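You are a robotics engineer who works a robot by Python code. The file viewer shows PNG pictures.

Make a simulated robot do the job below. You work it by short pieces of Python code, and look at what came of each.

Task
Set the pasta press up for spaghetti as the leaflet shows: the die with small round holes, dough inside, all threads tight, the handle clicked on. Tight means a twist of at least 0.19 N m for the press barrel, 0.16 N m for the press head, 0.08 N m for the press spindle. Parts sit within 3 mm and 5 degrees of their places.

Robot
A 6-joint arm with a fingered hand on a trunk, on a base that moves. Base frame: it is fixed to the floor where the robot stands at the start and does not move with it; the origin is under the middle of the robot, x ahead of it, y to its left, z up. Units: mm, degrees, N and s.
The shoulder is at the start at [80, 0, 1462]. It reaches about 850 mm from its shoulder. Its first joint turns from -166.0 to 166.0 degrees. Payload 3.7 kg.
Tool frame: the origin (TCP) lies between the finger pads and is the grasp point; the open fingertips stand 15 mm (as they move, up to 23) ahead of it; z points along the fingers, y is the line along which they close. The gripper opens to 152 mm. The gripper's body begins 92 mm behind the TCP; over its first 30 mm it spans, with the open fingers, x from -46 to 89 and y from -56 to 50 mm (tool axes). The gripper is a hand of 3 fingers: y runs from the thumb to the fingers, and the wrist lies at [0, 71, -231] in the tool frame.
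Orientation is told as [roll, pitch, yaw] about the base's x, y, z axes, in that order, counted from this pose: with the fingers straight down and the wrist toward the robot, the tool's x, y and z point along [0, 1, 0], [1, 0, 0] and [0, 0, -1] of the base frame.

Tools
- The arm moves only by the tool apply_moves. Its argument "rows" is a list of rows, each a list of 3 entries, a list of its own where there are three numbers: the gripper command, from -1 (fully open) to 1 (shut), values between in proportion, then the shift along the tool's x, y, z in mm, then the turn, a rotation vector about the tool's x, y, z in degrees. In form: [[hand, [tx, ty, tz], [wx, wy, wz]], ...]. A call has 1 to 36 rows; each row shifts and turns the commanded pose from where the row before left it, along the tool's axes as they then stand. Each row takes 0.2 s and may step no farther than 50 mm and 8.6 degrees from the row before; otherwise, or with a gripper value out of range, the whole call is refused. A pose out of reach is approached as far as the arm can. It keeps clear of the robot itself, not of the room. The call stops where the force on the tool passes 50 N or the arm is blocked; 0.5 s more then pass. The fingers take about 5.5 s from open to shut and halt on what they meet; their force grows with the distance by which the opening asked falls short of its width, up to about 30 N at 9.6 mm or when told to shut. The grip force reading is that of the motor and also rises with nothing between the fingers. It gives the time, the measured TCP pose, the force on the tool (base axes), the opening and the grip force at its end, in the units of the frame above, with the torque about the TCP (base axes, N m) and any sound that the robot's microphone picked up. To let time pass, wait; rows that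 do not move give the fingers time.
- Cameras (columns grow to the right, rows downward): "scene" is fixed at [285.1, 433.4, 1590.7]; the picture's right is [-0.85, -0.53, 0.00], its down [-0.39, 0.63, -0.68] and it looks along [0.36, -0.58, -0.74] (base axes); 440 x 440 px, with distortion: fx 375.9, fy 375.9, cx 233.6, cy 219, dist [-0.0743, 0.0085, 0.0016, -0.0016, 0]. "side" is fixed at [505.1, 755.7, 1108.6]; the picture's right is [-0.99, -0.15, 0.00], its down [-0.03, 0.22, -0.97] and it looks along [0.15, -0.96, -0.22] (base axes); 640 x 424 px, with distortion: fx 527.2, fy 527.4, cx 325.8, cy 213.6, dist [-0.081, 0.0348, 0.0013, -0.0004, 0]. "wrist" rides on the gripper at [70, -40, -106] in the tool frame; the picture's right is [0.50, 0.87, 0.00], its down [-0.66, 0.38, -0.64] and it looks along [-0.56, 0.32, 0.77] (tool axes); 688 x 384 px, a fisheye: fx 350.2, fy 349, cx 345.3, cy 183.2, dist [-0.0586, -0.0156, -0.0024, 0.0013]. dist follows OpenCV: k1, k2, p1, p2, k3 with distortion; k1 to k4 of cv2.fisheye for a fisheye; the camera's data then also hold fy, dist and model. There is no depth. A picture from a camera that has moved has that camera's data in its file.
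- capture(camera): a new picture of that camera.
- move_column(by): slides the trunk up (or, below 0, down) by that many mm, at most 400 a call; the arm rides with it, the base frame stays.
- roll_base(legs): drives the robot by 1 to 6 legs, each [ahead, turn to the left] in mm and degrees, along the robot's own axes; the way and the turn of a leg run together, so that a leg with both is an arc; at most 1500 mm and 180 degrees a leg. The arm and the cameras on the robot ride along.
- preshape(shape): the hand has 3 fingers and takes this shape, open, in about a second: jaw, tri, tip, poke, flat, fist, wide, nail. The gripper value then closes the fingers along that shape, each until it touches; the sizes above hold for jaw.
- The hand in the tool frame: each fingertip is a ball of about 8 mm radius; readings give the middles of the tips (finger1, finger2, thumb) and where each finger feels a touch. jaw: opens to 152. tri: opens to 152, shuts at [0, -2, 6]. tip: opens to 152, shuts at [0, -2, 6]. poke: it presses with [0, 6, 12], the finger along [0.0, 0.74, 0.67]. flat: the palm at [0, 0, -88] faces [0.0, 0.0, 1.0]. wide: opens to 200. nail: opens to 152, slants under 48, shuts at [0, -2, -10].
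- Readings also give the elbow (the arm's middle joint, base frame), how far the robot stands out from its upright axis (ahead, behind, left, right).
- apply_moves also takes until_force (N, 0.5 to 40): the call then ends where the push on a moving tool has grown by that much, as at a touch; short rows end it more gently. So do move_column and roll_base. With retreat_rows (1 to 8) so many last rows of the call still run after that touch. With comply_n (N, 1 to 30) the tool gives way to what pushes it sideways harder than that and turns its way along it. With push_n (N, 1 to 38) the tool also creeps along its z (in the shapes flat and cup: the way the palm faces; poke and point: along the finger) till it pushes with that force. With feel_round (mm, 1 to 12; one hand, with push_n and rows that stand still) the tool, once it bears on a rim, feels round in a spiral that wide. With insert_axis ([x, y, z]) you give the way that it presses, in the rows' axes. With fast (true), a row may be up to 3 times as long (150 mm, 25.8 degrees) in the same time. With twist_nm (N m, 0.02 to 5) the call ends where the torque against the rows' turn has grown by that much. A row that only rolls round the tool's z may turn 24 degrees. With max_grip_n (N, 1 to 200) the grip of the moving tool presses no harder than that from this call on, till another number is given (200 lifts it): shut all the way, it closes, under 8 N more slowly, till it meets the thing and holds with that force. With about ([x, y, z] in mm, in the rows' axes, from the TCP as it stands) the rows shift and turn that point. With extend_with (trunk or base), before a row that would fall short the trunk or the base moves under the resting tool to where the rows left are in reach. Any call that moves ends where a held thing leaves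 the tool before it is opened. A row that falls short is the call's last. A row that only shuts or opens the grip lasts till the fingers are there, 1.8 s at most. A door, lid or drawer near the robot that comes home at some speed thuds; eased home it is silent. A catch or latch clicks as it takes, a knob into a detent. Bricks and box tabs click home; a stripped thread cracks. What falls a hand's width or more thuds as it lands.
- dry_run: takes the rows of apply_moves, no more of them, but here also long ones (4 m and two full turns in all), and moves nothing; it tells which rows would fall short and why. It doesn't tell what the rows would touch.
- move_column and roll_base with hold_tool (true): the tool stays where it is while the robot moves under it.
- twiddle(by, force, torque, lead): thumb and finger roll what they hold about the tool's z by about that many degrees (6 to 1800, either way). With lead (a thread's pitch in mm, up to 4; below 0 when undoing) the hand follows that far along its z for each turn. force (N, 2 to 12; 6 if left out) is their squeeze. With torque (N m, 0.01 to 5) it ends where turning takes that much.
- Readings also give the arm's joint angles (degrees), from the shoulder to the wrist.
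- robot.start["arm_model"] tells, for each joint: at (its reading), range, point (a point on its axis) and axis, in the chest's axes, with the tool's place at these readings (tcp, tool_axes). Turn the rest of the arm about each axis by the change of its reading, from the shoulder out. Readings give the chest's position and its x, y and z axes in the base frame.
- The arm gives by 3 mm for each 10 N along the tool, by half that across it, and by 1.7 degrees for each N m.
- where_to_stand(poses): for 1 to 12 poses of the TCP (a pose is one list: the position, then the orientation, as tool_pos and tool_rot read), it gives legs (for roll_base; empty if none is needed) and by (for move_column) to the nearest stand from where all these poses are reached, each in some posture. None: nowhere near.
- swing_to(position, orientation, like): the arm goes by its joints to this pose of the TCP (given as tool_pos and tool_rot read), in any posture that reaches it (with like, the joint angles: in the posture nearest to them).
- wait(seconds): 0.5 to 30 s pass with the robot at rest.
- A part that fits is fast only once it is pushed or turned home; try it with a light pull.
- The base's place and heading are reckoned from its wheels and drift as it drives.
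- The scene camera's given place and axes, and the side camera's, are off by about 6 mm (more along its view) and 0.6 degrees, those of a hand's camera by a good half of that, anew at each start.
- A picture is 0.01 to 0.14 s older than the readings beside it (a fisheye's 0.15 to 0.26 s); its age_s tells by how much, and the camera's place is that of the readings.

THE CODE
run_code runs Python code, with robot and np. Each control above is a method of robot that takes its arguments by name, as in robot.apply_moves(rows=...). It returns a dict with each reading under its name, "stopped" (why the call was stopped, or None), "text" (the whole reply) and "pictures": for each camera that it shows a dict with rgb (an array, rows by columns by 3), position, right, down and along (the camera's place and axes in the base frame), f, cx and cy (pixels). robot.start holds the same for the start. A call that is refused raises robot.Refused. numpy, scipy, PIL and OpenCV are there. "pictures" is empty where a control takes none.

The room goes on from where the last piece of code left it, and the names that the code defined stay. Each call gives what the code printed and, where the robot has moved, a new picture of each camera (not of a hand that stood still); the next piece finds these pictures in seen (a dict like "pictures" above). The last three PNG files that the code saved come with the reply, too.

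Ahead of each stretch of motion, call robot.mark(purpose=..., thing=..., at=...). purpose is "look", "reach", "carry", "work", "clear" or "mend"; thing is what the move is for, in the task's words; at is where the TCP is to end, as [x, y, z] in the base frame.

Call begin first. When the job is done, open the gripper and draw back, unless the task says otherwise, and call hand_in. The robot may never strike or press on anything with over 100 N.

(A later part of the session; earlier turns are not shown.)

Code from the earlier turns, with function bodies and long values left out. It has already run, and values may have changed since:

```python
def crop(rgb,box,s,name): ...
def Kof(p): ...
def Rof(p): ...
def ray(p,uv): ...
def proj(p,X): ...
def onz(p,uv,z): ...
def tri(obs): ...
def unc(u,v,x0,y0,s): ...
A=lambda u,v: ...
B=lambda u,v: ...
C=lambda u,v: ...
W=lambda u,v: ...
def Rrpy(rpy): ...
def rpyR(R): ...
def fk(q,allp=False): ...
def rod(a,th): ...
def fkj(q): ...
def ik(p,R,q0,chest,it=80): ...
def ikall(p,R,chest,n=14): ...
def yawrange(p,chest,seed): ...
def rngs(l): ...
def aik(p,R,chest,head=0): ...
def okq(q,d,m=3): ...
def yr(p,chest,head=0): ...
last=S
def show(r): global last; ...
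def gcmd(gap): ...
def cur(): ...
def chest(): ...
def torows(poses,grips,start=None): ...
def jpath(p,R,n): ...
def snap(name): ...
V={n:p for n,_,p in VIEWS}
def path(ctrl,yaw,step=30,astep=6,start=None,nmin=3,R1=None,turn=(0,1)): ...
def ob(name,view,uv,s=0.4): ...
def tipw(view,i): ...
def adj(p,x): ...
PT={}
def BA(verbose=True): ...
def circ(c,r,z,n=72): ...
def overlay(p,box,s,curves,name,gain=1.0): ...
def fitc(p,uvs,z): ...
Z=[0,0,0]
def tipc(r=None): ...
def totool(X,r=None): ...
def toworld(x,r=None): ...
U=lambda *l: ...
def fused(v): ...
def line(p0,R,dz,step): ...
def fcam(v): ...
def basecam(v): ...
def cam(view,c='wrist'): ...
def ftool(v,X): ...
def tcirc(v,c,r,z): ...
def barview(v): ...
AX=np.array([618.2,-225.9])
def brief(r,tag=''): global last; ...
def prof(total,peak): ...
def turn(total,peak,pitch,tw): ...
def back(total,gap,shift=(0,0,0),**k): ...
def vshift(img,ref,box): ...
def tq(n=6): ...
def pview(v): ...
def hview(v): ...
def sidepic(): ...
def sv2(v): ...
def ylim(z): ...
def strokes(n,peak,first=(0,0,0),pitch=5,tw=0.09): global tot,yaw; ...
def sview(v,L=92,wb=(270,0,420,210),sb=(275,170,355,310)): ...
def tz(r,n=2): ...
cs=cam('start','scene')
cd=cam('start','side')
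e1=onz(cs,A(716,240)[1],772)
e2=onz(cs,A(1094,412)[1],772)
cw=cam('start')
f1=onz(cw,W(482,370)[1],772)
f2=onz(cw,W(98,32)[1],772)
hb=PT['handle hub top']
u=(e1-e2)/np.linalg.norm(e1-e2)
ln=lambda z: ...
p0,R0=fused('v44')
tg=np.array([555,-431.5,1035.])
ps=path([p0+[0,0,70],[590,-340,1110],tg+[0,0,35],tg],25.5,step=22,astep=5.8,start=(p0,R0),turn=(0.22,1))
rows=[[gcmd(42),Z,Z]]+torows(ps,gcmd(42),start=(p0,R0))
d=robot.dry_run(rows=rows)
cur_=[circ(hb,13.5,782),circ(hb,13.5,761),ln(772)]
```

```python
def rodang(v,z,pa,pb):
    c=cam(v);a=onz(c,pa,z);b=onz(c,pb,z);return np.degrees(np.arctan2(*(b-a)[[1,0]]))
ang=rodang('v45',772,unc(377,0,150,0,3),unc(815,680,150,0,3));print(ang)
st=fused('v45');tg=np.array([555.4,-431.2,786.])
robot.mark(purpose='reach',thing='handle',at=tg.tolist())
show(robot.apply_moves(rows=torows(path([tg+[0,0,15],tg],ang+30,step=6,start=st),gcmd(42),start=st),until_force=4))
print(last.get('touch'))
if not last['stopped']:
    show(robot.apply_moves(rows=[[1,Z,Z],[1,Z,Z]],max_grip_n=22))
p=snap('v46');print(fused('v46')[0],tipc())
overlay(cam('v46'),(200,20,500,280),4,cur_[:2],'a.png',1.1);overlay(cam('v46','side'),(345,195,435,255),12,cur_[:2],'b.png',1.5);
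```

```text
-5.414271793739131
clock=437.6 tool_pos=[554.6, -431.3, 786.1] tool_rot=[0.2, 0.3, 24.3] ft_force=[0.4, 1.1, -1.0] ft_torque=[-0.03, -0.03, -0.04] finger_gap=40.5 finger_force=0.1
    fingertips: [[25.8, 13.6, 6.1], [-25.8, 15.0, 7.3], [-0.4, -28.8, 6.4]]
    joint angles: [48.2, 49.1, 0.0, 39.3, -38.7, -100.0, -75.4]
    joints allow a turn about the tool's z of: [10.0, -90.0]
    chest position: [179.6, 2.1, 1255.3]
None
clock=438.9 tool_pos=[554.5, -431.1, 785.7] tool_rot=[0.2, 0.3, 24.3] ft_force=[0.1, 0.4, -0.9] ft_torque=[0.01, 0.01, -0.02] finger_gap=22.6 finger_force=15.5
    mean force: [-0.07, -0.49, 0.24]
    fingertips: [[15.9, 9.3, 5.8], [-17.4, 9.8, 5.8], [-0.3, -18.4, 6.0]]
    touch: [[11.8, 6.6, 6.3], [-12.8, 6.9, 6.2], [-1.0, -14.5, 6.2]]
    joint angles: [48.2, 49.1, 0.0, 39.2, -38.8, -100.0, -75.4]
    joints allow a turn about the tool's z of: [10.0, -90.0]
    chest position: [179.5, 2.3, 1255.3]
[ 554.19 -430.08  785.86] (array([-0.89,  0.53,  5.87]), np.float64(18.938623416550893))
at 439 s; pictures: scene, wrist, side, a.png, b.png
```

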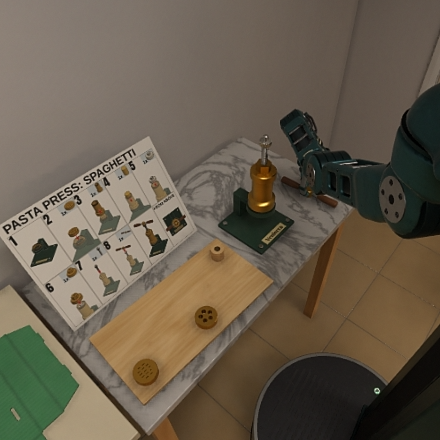

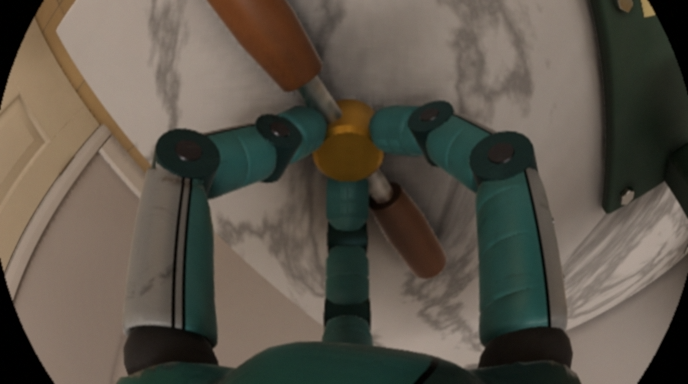

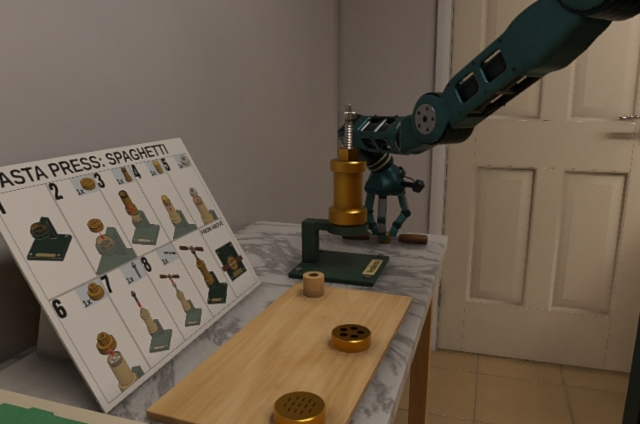

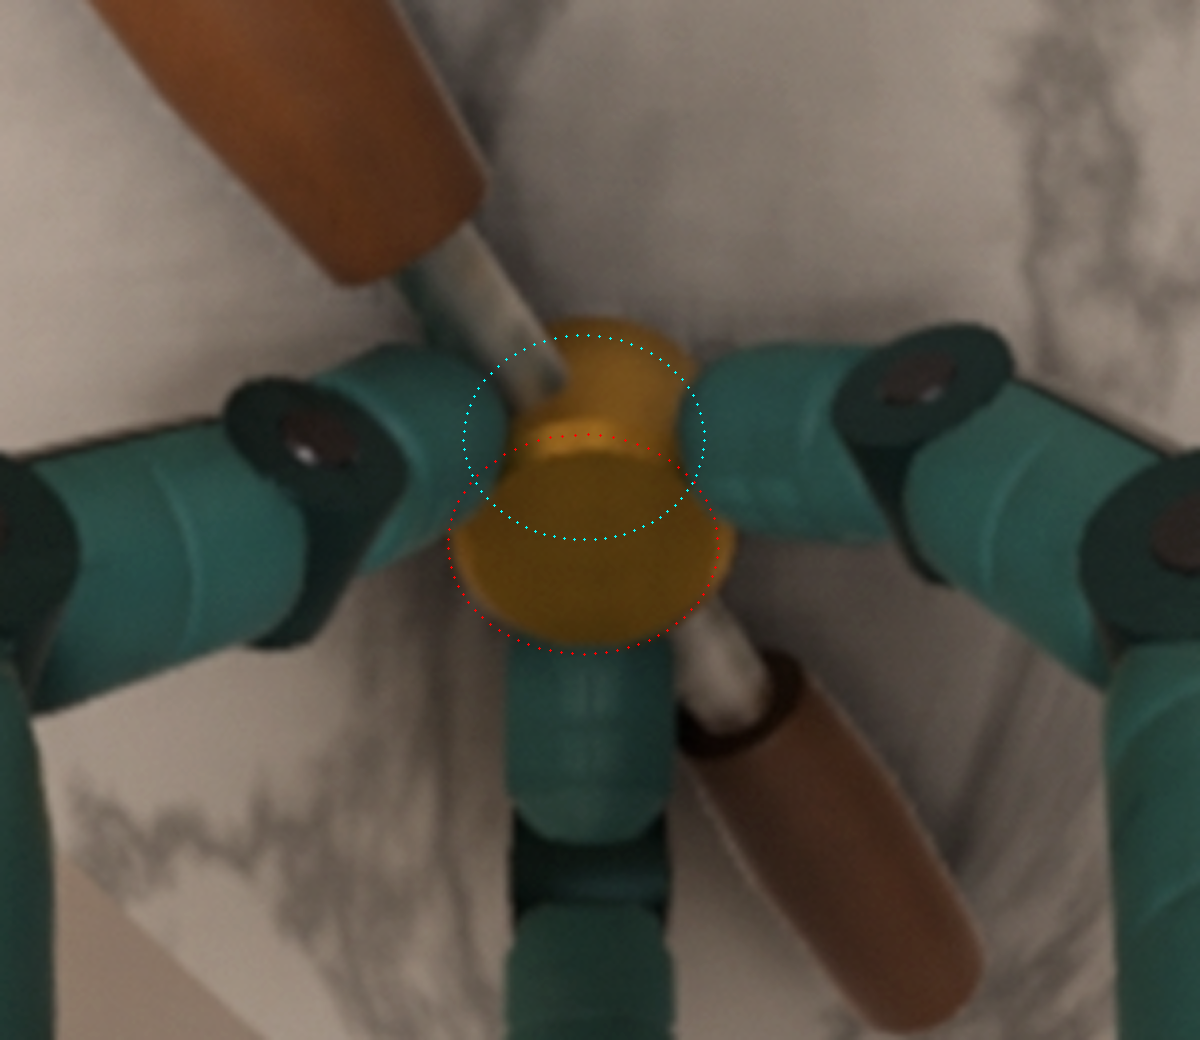

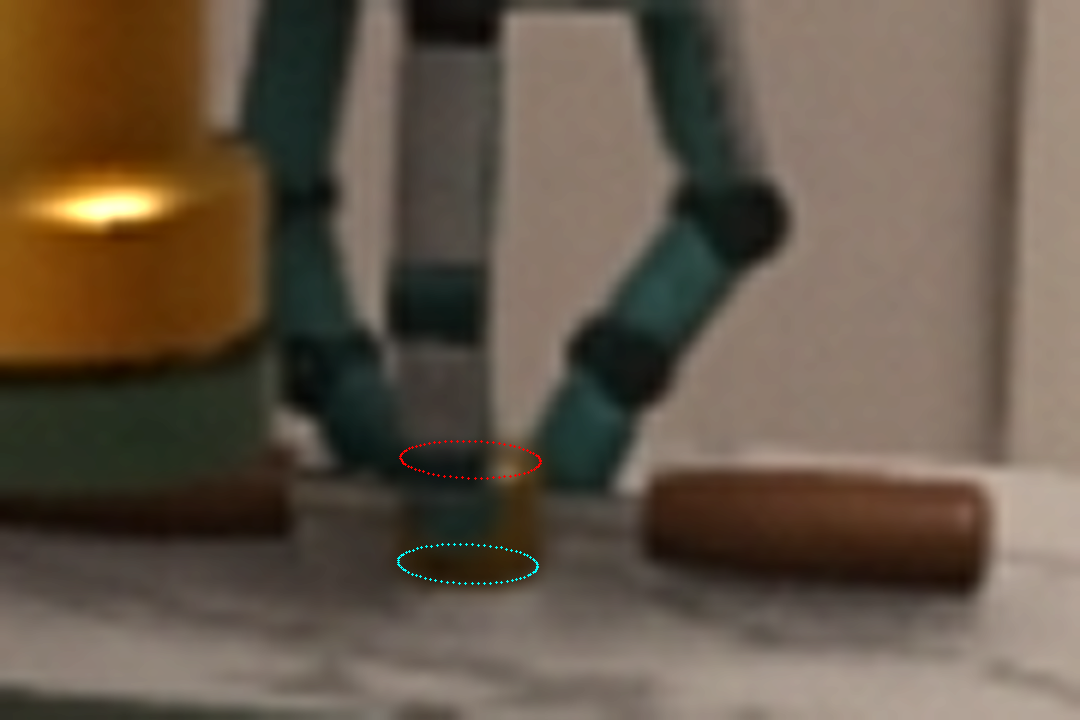

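```python
robot.mark(purpose='carry',thing='handle',at=(cur()[0]+[0,0,220]).tolist())
show(robot.move_column(by=220))
p=snap('v47');print(fused('v47')[0],tipc())
crop(np.hstack([V[v]['wrist']['rgb'][0:290,200:480] for v in ['v46','v47']]),(0,0,560,290),2,'a.png')
p0,R0=fused('v47');uo=np.array([-0.6,0.5,0])
ang=rodang('v47',p0[2]-13.7,unc(243,0,200,20,4),unc(918,985,200,20,4));yw=81.3+rpyR(R0)[2]-ang;print(ang,yw)
tg=np.r_[AX,1119]-Rrpy([0,0,yw])@uo
ps=path([p0+[5,30,115],tg+[-8,-25,22],tg],yw,step=20,astep=5.5,start=(p0,R0),turn=(0,0.88))
for p_,R_ in ps: print(p_,rpyR(R_)[2].round(1),*aik(p_,R_,chest()),np.linalg.norm(p_[:2]-AX).round())
rows=torows(ps,1,start=(p0,R0));d=robot.dry_run(rows=rows);print(d['text'])
```

```text
clock=442.2 tool_pos=[554.4, -431.5, 1005.3] tool_rot=[0.2, 0.3, 24.3] ft_force=[-0.6, 0.0, -2.4] ft_torque=[-0.04, 0.03, 0.0] finger_gap=22.9 finger_force=21.9
    fingertips: [[15.6, 8.9, 4.3], [-17.4, 9.8, 5.8], [-0.6, -18.0, 4.6]]
    touch: [[10.7, 6.9, 6.3], [-12.7, 7.1, 6.1], [-1.4, -13.7, 5.7]]
    joint angles: [48.2, 49.0, 0.0, 39.4, -38.8, -100.1, -75.5]
    chest position: [178.8, 2.0, 1474.5]
[ 554.23 -430.84 1004.64] (array([-1.14,  0.65,  4.9 ]), np.float64(18.659338005918002))
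-6.19588290650876 111.80268342231895
[ 554.54 -429.08 1011.14] 26.7 [  47.95   47.49    0.     43.92  -39.41 -101.05  -79.13] 586.1627281140475 213.0
[ 555.04 -426.41 1020.25] 30.0 [  47.62   45.57    0.     49.8   -40.21 -102.2   -84.05] 577.3709524677467 210.0
[ 555.79 -422.7  1031.57] 34.1 [  47.19   43.65    0.     56.12  -40.98 -103.13  -89.85] 566.2648673624578 206.0
[ 556.88 -417.78 1044.68] 39.0 [  46.66   41.81    0.     62.6   -41.55 -103.81  -96.3 ] 553.1290912753174 201.0
[ 558.41 -411.41 1059.09] 44.5 [  46.02   40.13    0.     69.08  -41.78 -104.29 -103.18] 538.2728780101585 195.0
[ 560.51 -403.28 1074.2 ] 50.6 [  45.25   38.6     0.     75.45  -41.59 -104.66 -110.26] 522.0430873717863 187.0
[ 563.33 -393.1  1089.28] 57.0 [  44.31   37.22    0.     81.62  -40.94 -105.02 -117.33] 504.8418579554248 176.0
[ 567.   -380.57 1103.39] 63.7 [  43.16   35.93    0.     87.48  -39.83 -105.44 -124.15] 487.1606336534239 163.0
[ 571.59 -365.65 1115.41] 70.6 [  41.77   34.66    0.     92.94  -38.33 -105.89 -130.47] 469.6223619857163 147.0
[ 577.02 -348.75 1124.31] 77.5 [  40.14   33.33    0.     97.85  -36.5  -106.25 -136.11] 452.97174601103717 130.0
[ 583.   -330.73 1129.57] 84.4 [  38.36   31.9     0.    102.1   -34.4  -106.38 -140.97] 437.93025736932526 111.0
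[ 589.12 -312.66 1132.03] 91.1 [  36.54   30.44    0.    105.68  -32.1  -106.27 -145.17] 424.79421357651756 92.0
[ 595.   -295.26 1133.46] 97.5 [  34.78   29.11    0.    108.72  -29.72 -106.11 -148.91] 413.34466793364146 73.0
[ 600.52 -278.88 1133.77] 103.5 [  33.13   27.89    0.    111.23  -27.33 -105.86 -152.17] 403.72044473201015 56.0
[ 605.54 -263.9  1132.82] 109.0 [  31.61   26.74    0.    113.2   -25.02 -105.45 -154.95] 396.013520997099 40.0
[ 609.91 -250.76 1130.54] 111.8 [  29.97   25.83    0.    114.28  -24.34 -105.31 -155.71] 391.7503051570619 26.0
[ 613.49 -239.92 1127.07] 111.8 [  28.26   25.17    0.    114.54  -25.33 -105.4  -154.49] 390.72392829735975 15.0
[ 616.14 -231.81 1122.9 ] 111.8 [  26.96   24.52    0.    114.56  -26.03 -105.2  -153.42] 390.6519177057838 6.0
[ 617.83 -226.59 1119.  ] 111.8 [  26.12   23.97    0.    114.44  -26.45 -104.86 -152.61] 391.0961972396205 1.0
every row is in reach
fingertips at the last pose, as now bent (base frame): [[599.0, -224.0, 1115.0], [629.0, -211.0, 1114.0], [624.0, -243.0, 1115.0]]
at 442 s; pictures: scene, wrist, side, a.png
```

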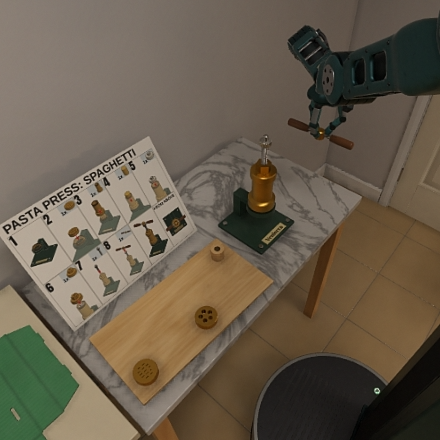

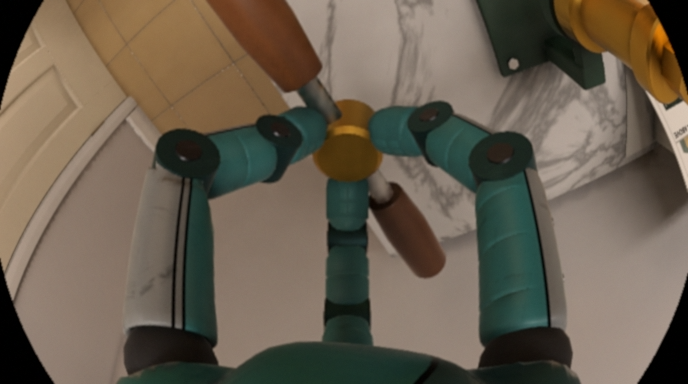

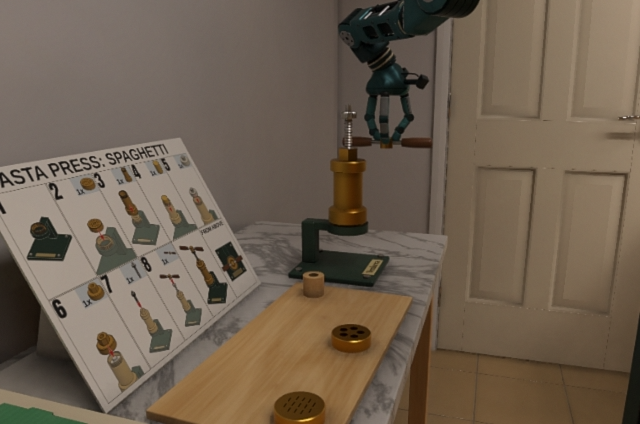

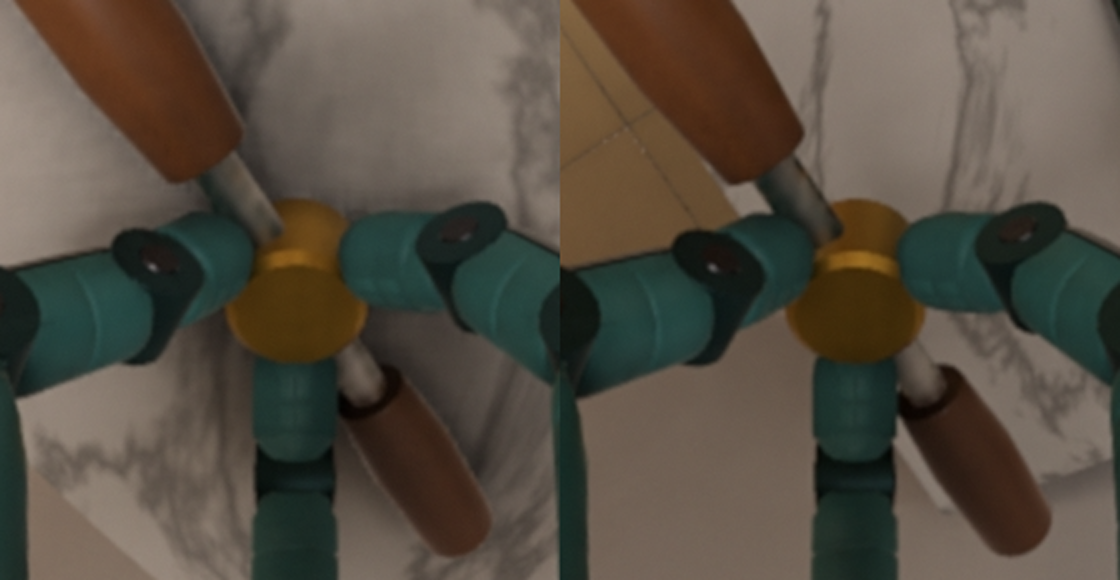

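```python
robot.mark(purpose='carry',thing='handle',at=tg.tolist())
show(robot.apply_moves(rows=rows))
p=snap('v48');print(fused('v48')[0],tipc(),tg)
def uview(v):
    cur_=[tcirc(v,uo,12,2),tcirc(v,uo,14,25),circ(AX,6,1080),circ(AX,15,1066.5),circ(AX,8,1000)]
    overlay(cam(v),(295,40,400,195),7,cur_,'a.png',1.2);overlay(cam(v,'side'),(320,65,380,135),14,cur_,'b.png',1.4);overlay(cam(v,'scene'),(235,95,295,170),12,cur_,'c.png',1.4)
uview('v48')
```

```text
clock=446.5 tool_pos=[616.4, -226.6, 1119.3] tool_rot=[-0.1, 0.0, 111.9] ft_force=[0.0, 0.4, -1.5] ft_torque=[-0.02, 0.02, -0.01] finger_gap=22.9 finger_force=22.1
    fingertips: [[15.6, 8.9, 4.3], [-17.4, 9.8, 5.8], [-0.6, -18.0, 4.6]]
    touch: [[11.2, 6.5, 5.3], [-13.2, 7.1, 6.3], [-0.8, -14.1, 7.0]]
    joint angles: [26.3, 24.0, 0.0, 114.8, -26.3, -105.2, -152.8]
    joints allow a turn about the tool's z of: [30.0, -20.0]
    chest position: [179.0, 2.1, 1474.5]
[ 616.99 -226.74 1120.13] (array([-1.14,  0.65,  4.9 ]), np.float64(18.659338005918002)) [ 617.83 -226.59 1119.  ]
at 447 s; pictures: scene, wrist, side, a.png, b.png, c.png
```

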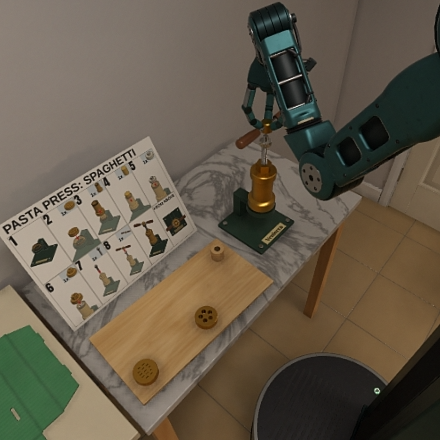

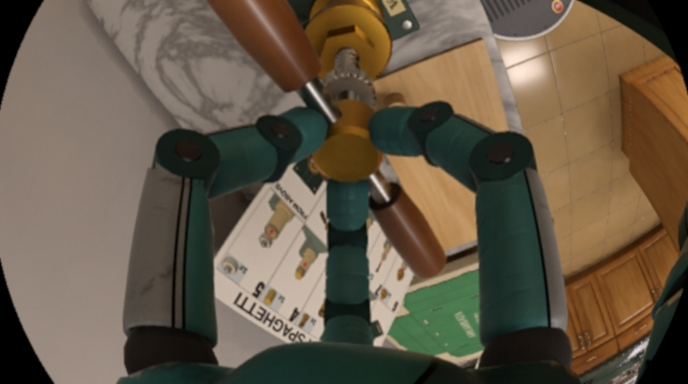

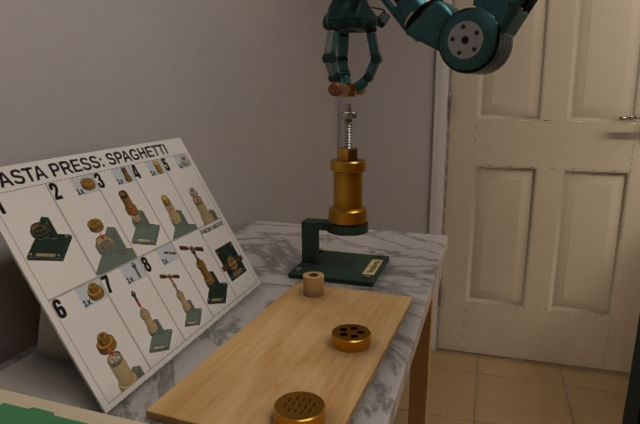

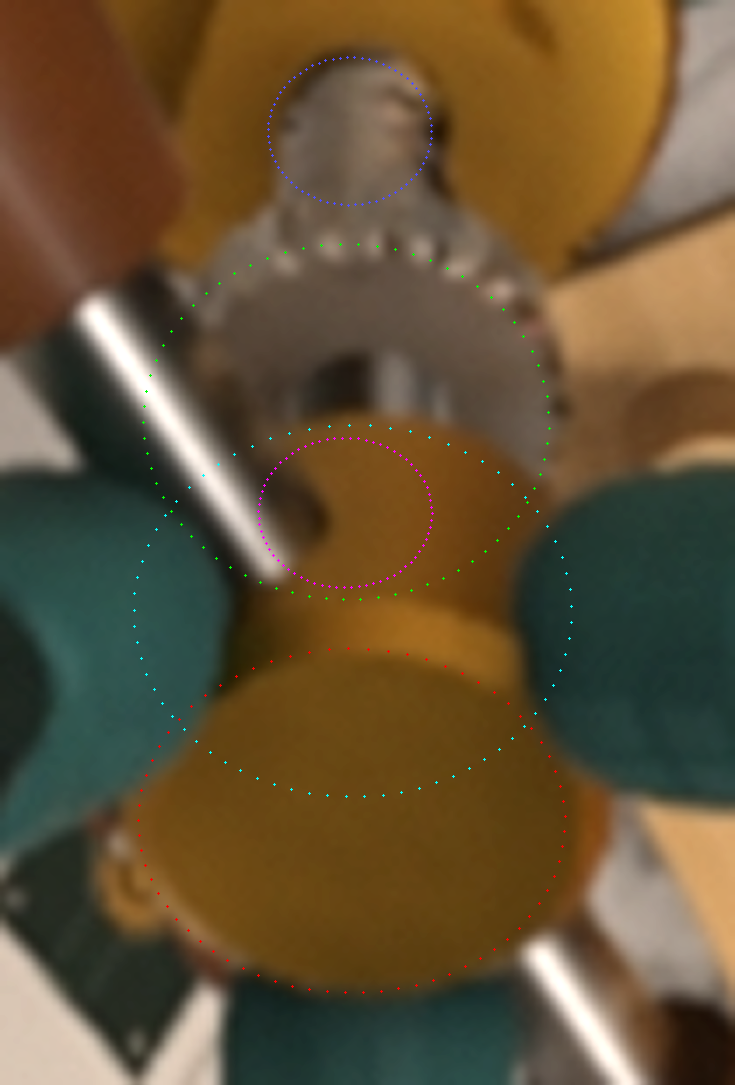

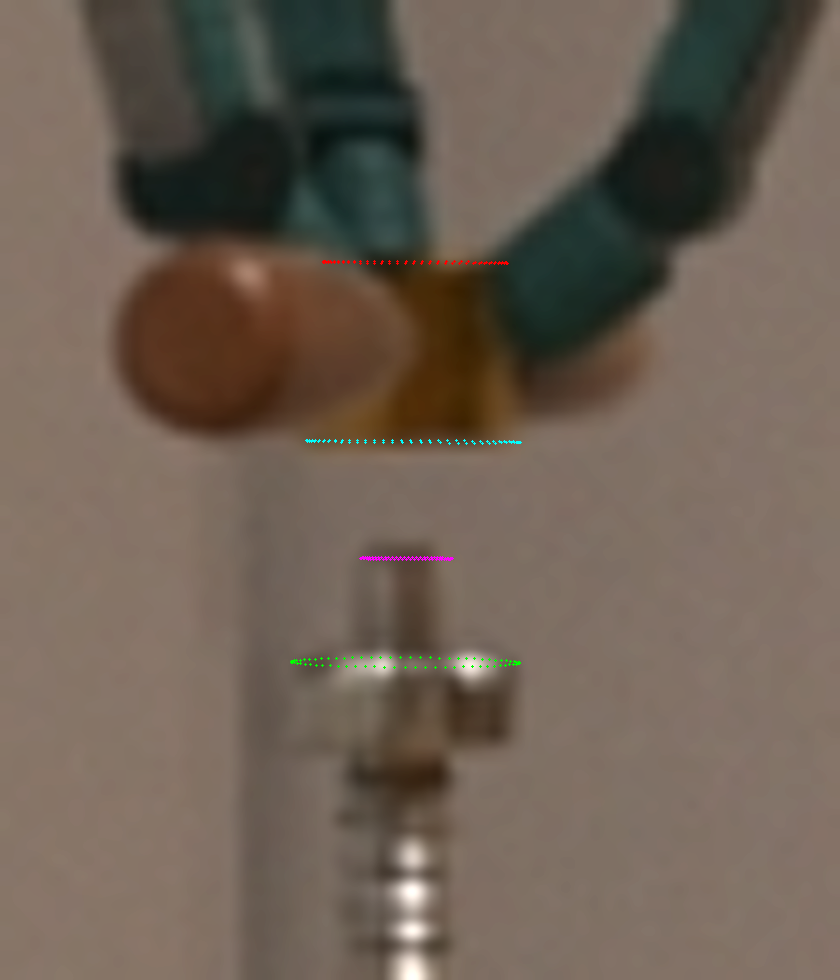

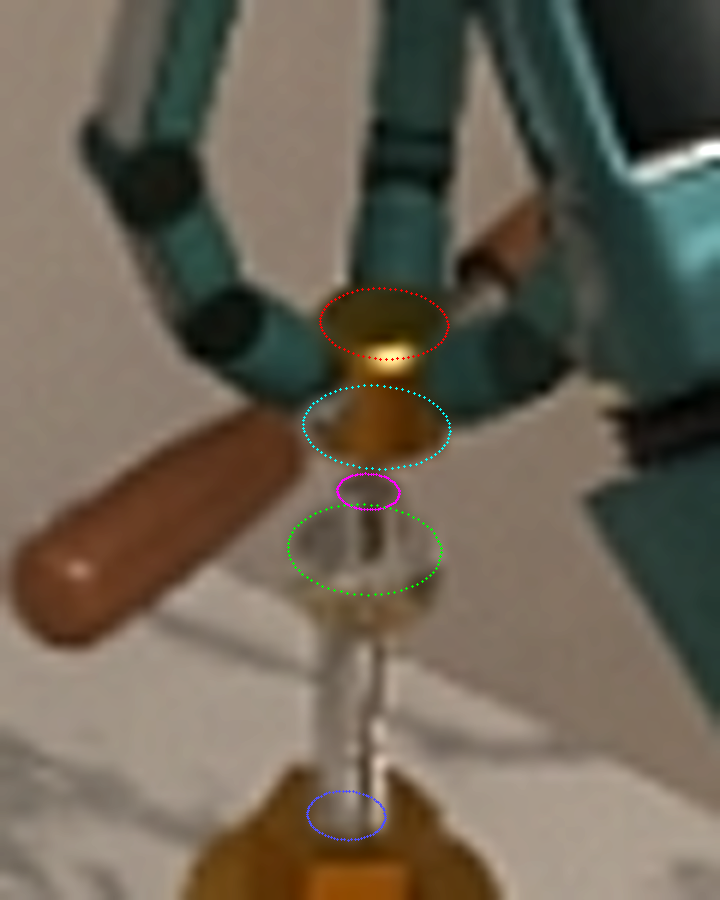

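```python
p0,R0=fused('v48');tg=p0+[0.9,0.9,-9]
robot.mark(purpose='carry',thing='handle',at=[tg[0],tg[1],1093])
ps=path([tg],yw,step=3,start=(p0,R0));ps+=line(tg,ps[-1][1],-21,1.5)
show(robot.apply_moves(rows=torows(ps,1,start=(p0,R0)),until_force=5))
p=snap('v49');print(fused('v49')[0],tipc());uview('v49')
```

```text
clock=450.7 tool_pos=[618.3, -225.8, 1093.8] tool_rot=[-0.2, 0.0, 111.7] ft_force=[-0.7, -3.5, -2.6] ft_torque=[0.01, -0.01, -0.01] finger_gap=23.1 finger_force=22.5
    fingertips: [[15.6, 8.9, 4.3], [-17.4, 9.8, 5.8], [-0.6, -18.0, 4.6]]
    touch: [[11.5, 6.9, 4.2], [-13.8, 6.5, 6.6], [-1.5, -14.7, 4.8]]
    joint angles: [26.1, 21.1, 0.0, 112.4, -25.9, -100.5, -150.2]
    joints allow a turn about the tool's z of: [30.0, -20.0]
    chest position: [178.9, 0.9, 1475.6]
    heard: snap
    stopped in row 18: the force on the tool changed by as much as was asked; the commanded pose now lies on the row's line, as far along as the tool got
[ 617.45 -225.77 1093.79] (array([-1.14,  0.65,  4.9 ]), np.float64(18.659338005918002))
at 451 s; pictures: scene, wrist, side, a.png, b.png, c.png
```

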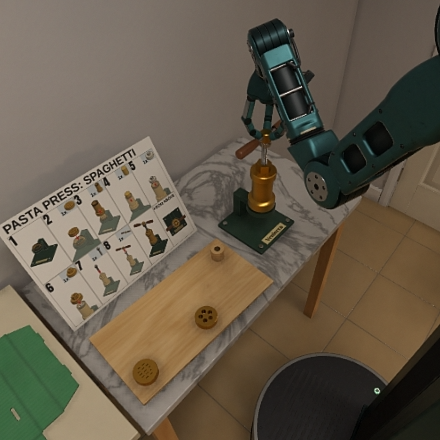

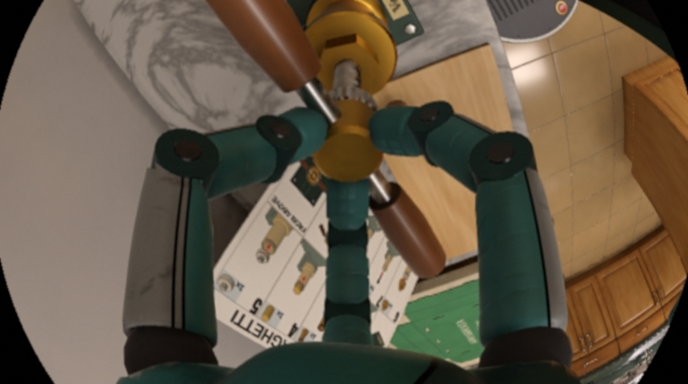

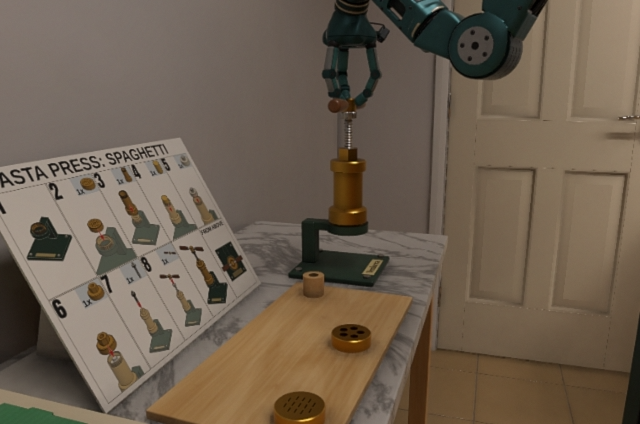

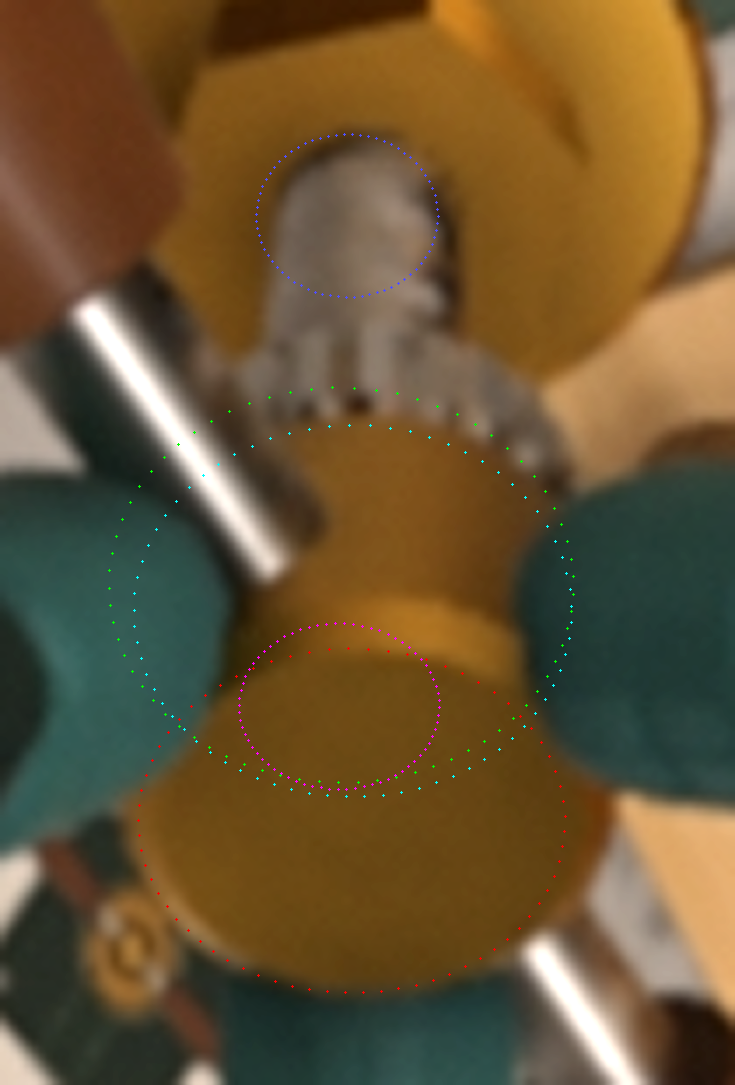

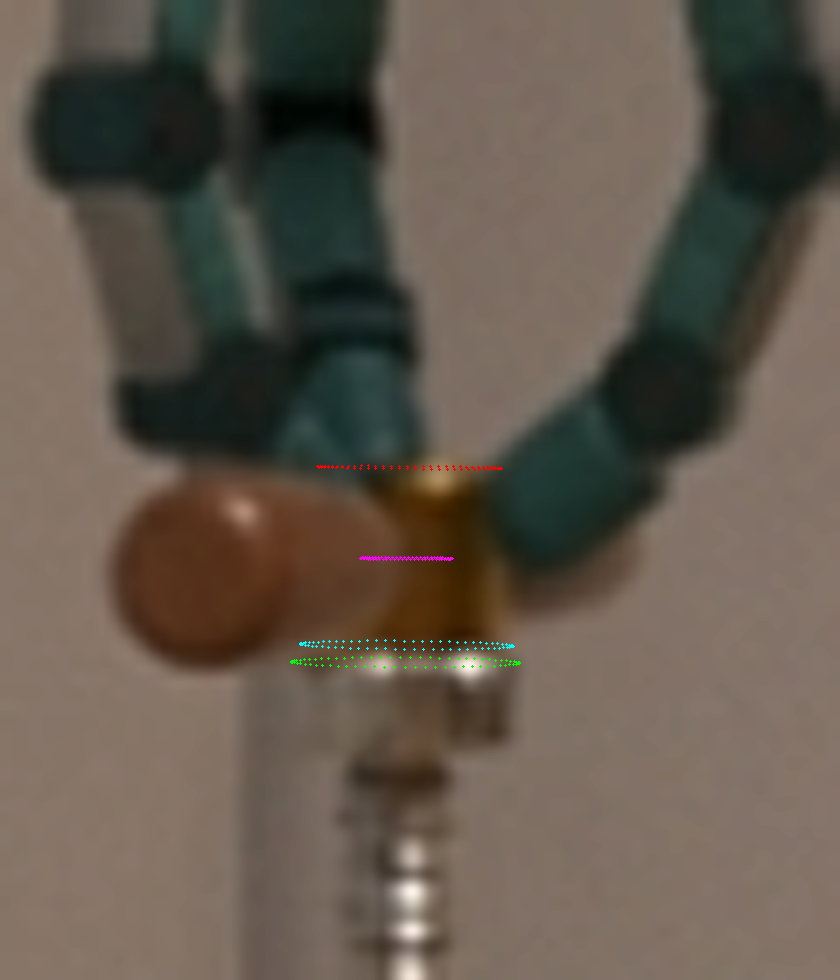

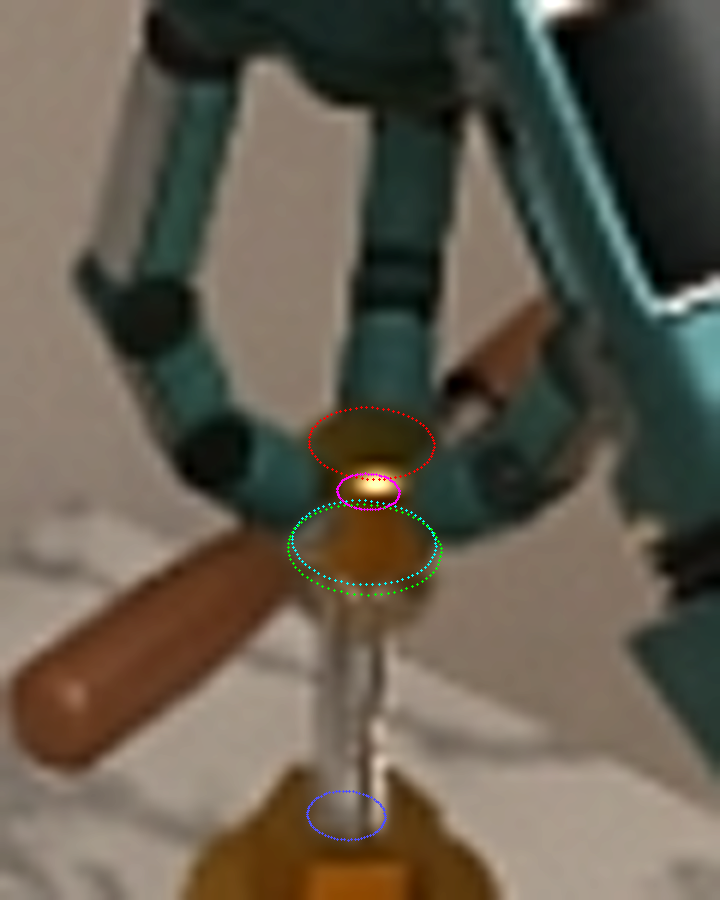

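```python
robot.mark(purpose='work',thing='handle',at=[618,-226,1093])
r=brief(robot.apply_moves(rows=[[1,[0,0,1],Z]]*3+[[1,Z,Z]]*2));print(r.get('mean force'))
a=robot.capture(camera='wrist')['pictures']['wrist']['rgb']
r=brief(robot.apply_moves(rows=[[1,[0,0,-1],Z]]*4+[[1,Z,Z]]*3));print(r.get('mean force'))
p=snap('v50');print(fused('v50')[0])
crop(np.hstack([x[50:190,300:400] for x in [V['v49']['wrist']['rgb'],a,p['wrist']['rgb']]]),(0,0,300,140),5,'a.png')
```

```text
452.2 [618.5, -225.8, 1093.4] [-0.3, 0.1, 111.8] F [-1.6, -2.2, 3.4] T [-0.05, -0.04, 0.02] gap 23.0 21.7 []
[-1.33, -2.07, 4.13]
 454.1 [618.4, -225.8, 1093.9] [-0.2, -0.1, 111.8] F [-1.2, -3.0, -4.0] T [0.0, -0.05, -0.02] gap 23.0 21.5 []
[-0.75, -3.08, -3.71]
[ 618.11 -224.89 1093.94]
at 454 s; pictures: scene, wrist, side, a.png
```

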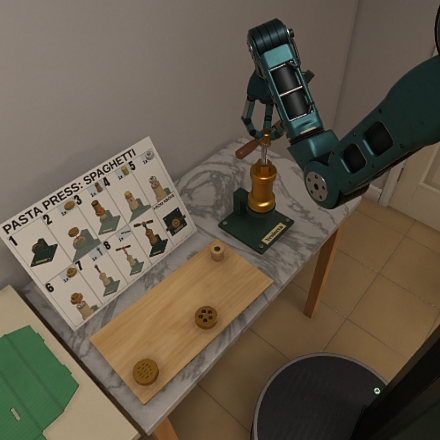

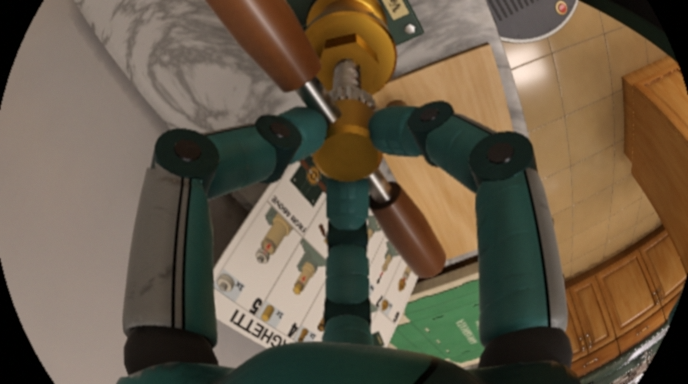

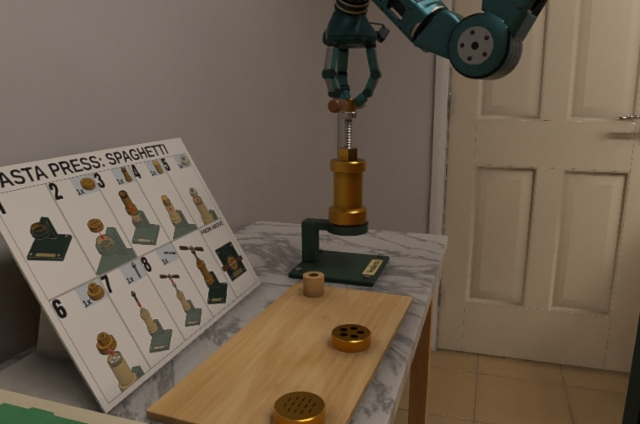

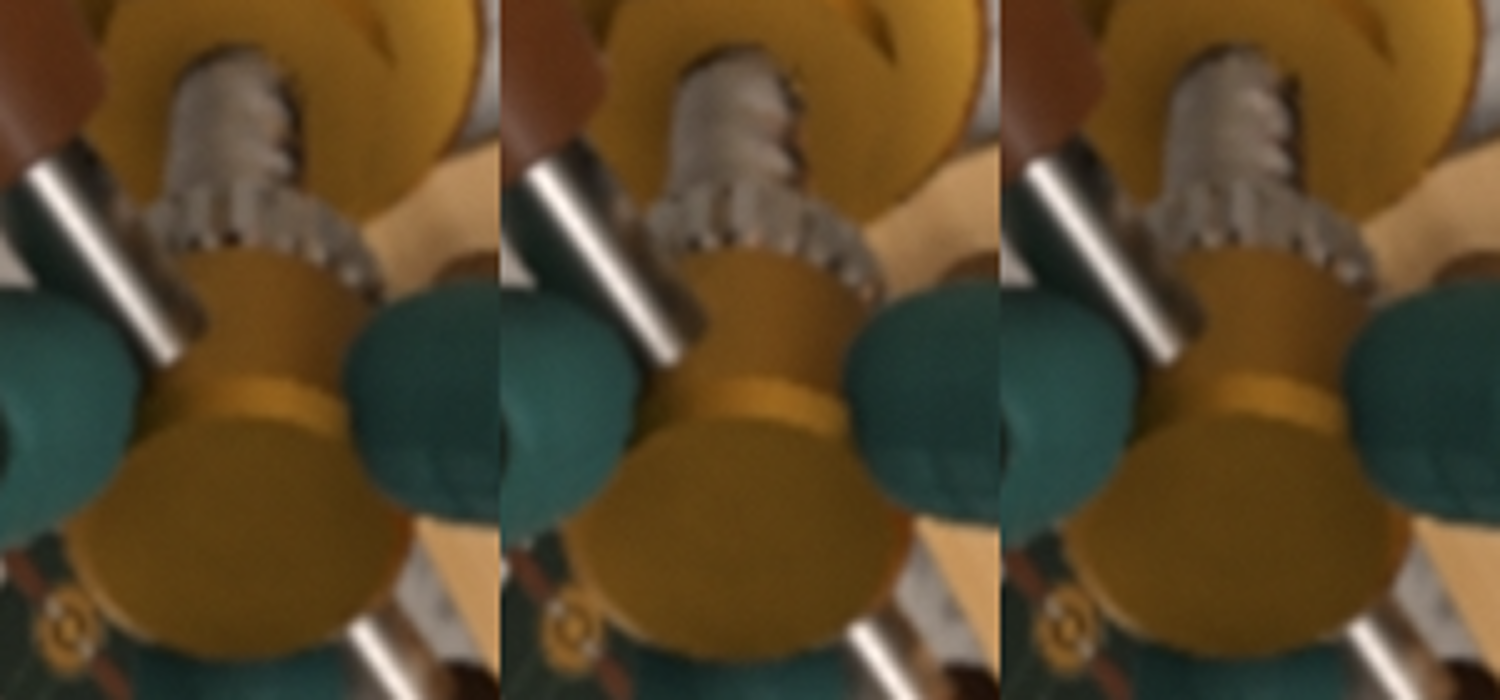

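```python
r=brief(robot.apply_moves(rows=[[1,[0,0,-0.55],Z]]*2+[[1,Z,Z]]*3));print(r.get('mean force'))
p=snap('v51');print(fused('v51')[0])
print('handle angle',rodang('v51',fused('v51')[0][2]-13.7,unc(243,0,200,20,4),unc(918,985,200,20,4)))
crop(np.hstack([x[50:190,300:400] for x in [a,p['wrist']['rgb']]]),(0,0,200,140),5,'a.png')
```

```text
455.6 [618.4, -225.8, 1094.0] [-0.1, -0.2, 111.8] F [0.0, -2.4, -4.2] T [-0.02, -0.06, -0.01] gap 23.0 22.0 []
[-0.77, -3.21, -5.68]
[ 618.08 -224.9  1094.03]
handle angle 81.11887833993337
at 456 s; pictures: scene, wrist, side, a.png
```

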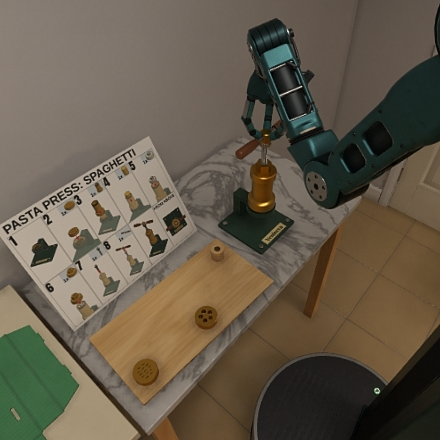

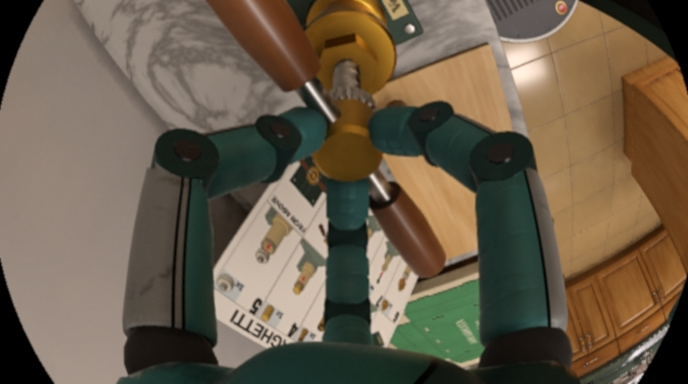

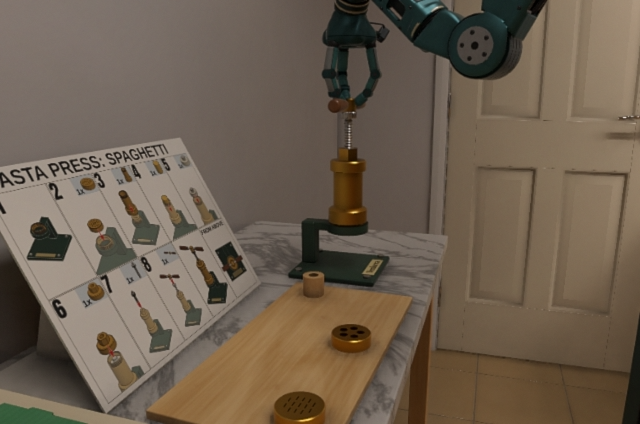

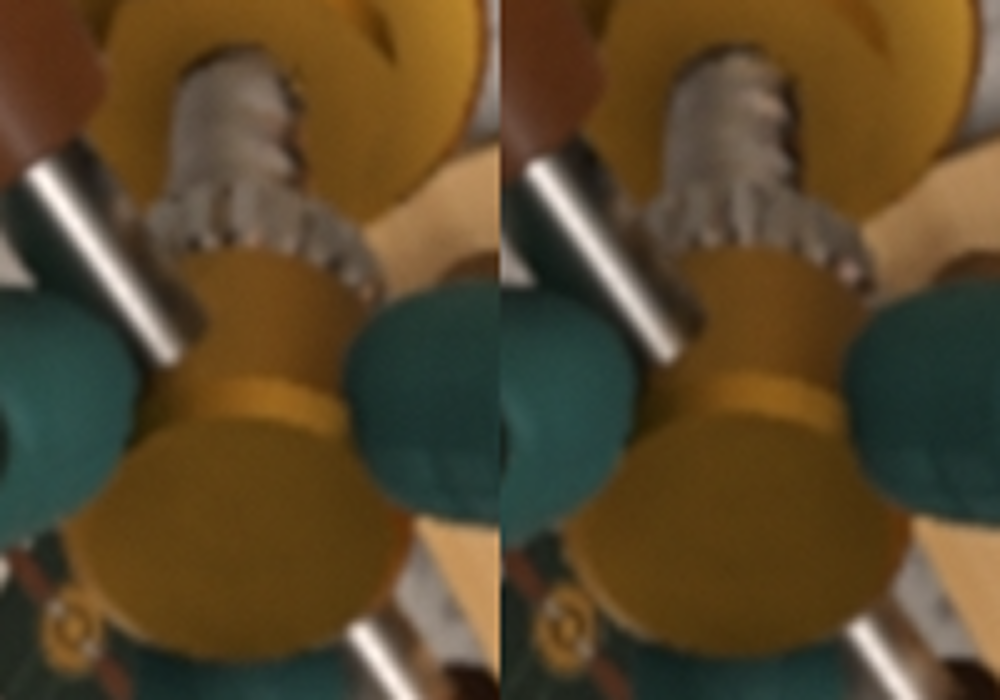

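```python
p0,R0=fused('v51');tg=np.array([470,-410,1150.])
ps=path([p0+[0,0,62],[560,-310,1152],tg],92,step=20,start=(p0,R0),turn=(0.35,1))
for p_,R_ in ps: print(p_,rpyR(R_)[2].round(1),*aik(p_,R_,chest()))
rows=[[1,[0,0,2.2],Z],[gcmd(40),Z,Z]]+torows(ps,[gcmd(40)]*3+[-1]*(len(ps)-3),start=(p0,R0));d=robot.dry_run(rows=rows);print(d['text'])
if 'every row is in reach' in d['text']:
    robot.mark(purpose='clear',thing='handle',at=tg.tolist())
    show(robot.apply_moves(rows=rows))
    p=snap('v52')
    u=np.array([np.cos(np.radians(81.3)),np.sin(np.radians(81.3)),0])
    cur_=[np.r_[AX,1080]+np.linspace(-97,97,40)[:,None]*u,np.c_[np.tile(AX,(50,1)),np.linspace(860,1095,50)]]
    overlay(cam('v52','scene'),(205,100,325,260),7,cur_,'a.png',1.4);overlay(cam('v52','side'),(280,80,420,290),5,cur_[1:],'b.png',1.4)
    crop(np.hstack([V['start']['scene']['rgb'][120:410,0:370],p['scene']['rgb'][120:410,0:370]]),(0,0,740,290),2,'c.png')
```

```text
[ 617.89 -225.17 1103.58] 111.8 [  25.82   21.86    0.    113.79  -26.11 -102.59 -151.  ] 393.6977828696284
[ 616.74 -226.86 1117.7 ] 111.8 [  26.14   23.35    0.    115.08  -26.22 -104.99 -152.46] 388.5805832099442
[ 613.02 -232.3  1134.61] 111.8 [  27.15   25.19    0.    116.58  -26.05 -107.7  -154.61] 382.54806739715366
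[ 604.34 -245.02 1149.03] 111.8 [  29.56   26.77    0.    117.93  -24.99 -109.73 -157.31] 377.10641388418276
[ 591.39 -264.01 1154.07] 111.8 [  33.17   27.27    0.    118.52  -22.86 -109.89 -159.78] 374.7106877857349
[ 576.65 -284.58 1153.29] 110.1 [  36.86   27.27    0.    118.26  -21.57 -109.22 -160.8 ] 375.73924241455734
[ 560.56 -305.12 1152.58] 107.2 [  40.46   27.42    0.    117.72  -21.08 -108.68 -161.08] 377.96128568822525
[ 543.99 -325.28 1151.98] 104.4 [  44.03   27.7     0.    116.94  -20.6  -108.05 -161.32] 381.1054974234081
[ 527.63 -344.6  1151.46] 101.6 [  47.44   28.11    0.    115.91  -20.16 -107.32 -161.48] 385.2303743508378
[ 512.1  -362.55 1151.03] 99.0 [  50.58   28.64    0.    114.69  -19.78 -106.53 -161.56] 390.133550457924
[ 498.   -378.61 1150.66] 96.6 [  53.35   29.23    0.    113.35  -19.47 -105.73 -161.56] 395.42701593368986
[ 485.91 -392.24 1150.36] 94.6 [  55.65   29.82    0.    112.03  -19.23 -104.96 -161.5 ] 400.59843588670793
[ 476.39 -402.89 1150.14] 93.1 [  57.41   30.35    0.    110.88  -19.07 -104.31 -161.42] 405.0716955038611
[ 470. -410. 1150.] 92.0 [  58.57   30.72    0.    110.05  -18.97 -103.86 -161.34] 408.2678863570271
every row is in reach
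fingertips at the last pose, as now bent (base frame): [[454.0, -402.0, 1146.0], [487.0, -400.0, 1145.0], [471.0, -429.0, 1146.0]]
clock=460.0 tool_pos=[471.1, -409.2, 1149.9] tool_rot=[-0.1, 0.0, 92.3] ft_force=[-0.4, 0.1, -0.3] ft_torque=[0.01, -0.01, 0.0] finger_gap=151.1 finger_force=0.0
    fingertips: [[72.6, 42.5, 6.1], [-72.7, 42.1, 6.3], [0.2, -84.2, 6.1]]
    joint angles: [58.6, 31.1, 0.0, 109.4, -18.8, -103.5, -161.5]
    joints allow a turn about the tool's z of: [40.0, -10.0]
    chest position: [178.6, 2.3, 1475.3]
at 460 s; pictures: scene, wrist, side, a.png, b.png, c.png
```

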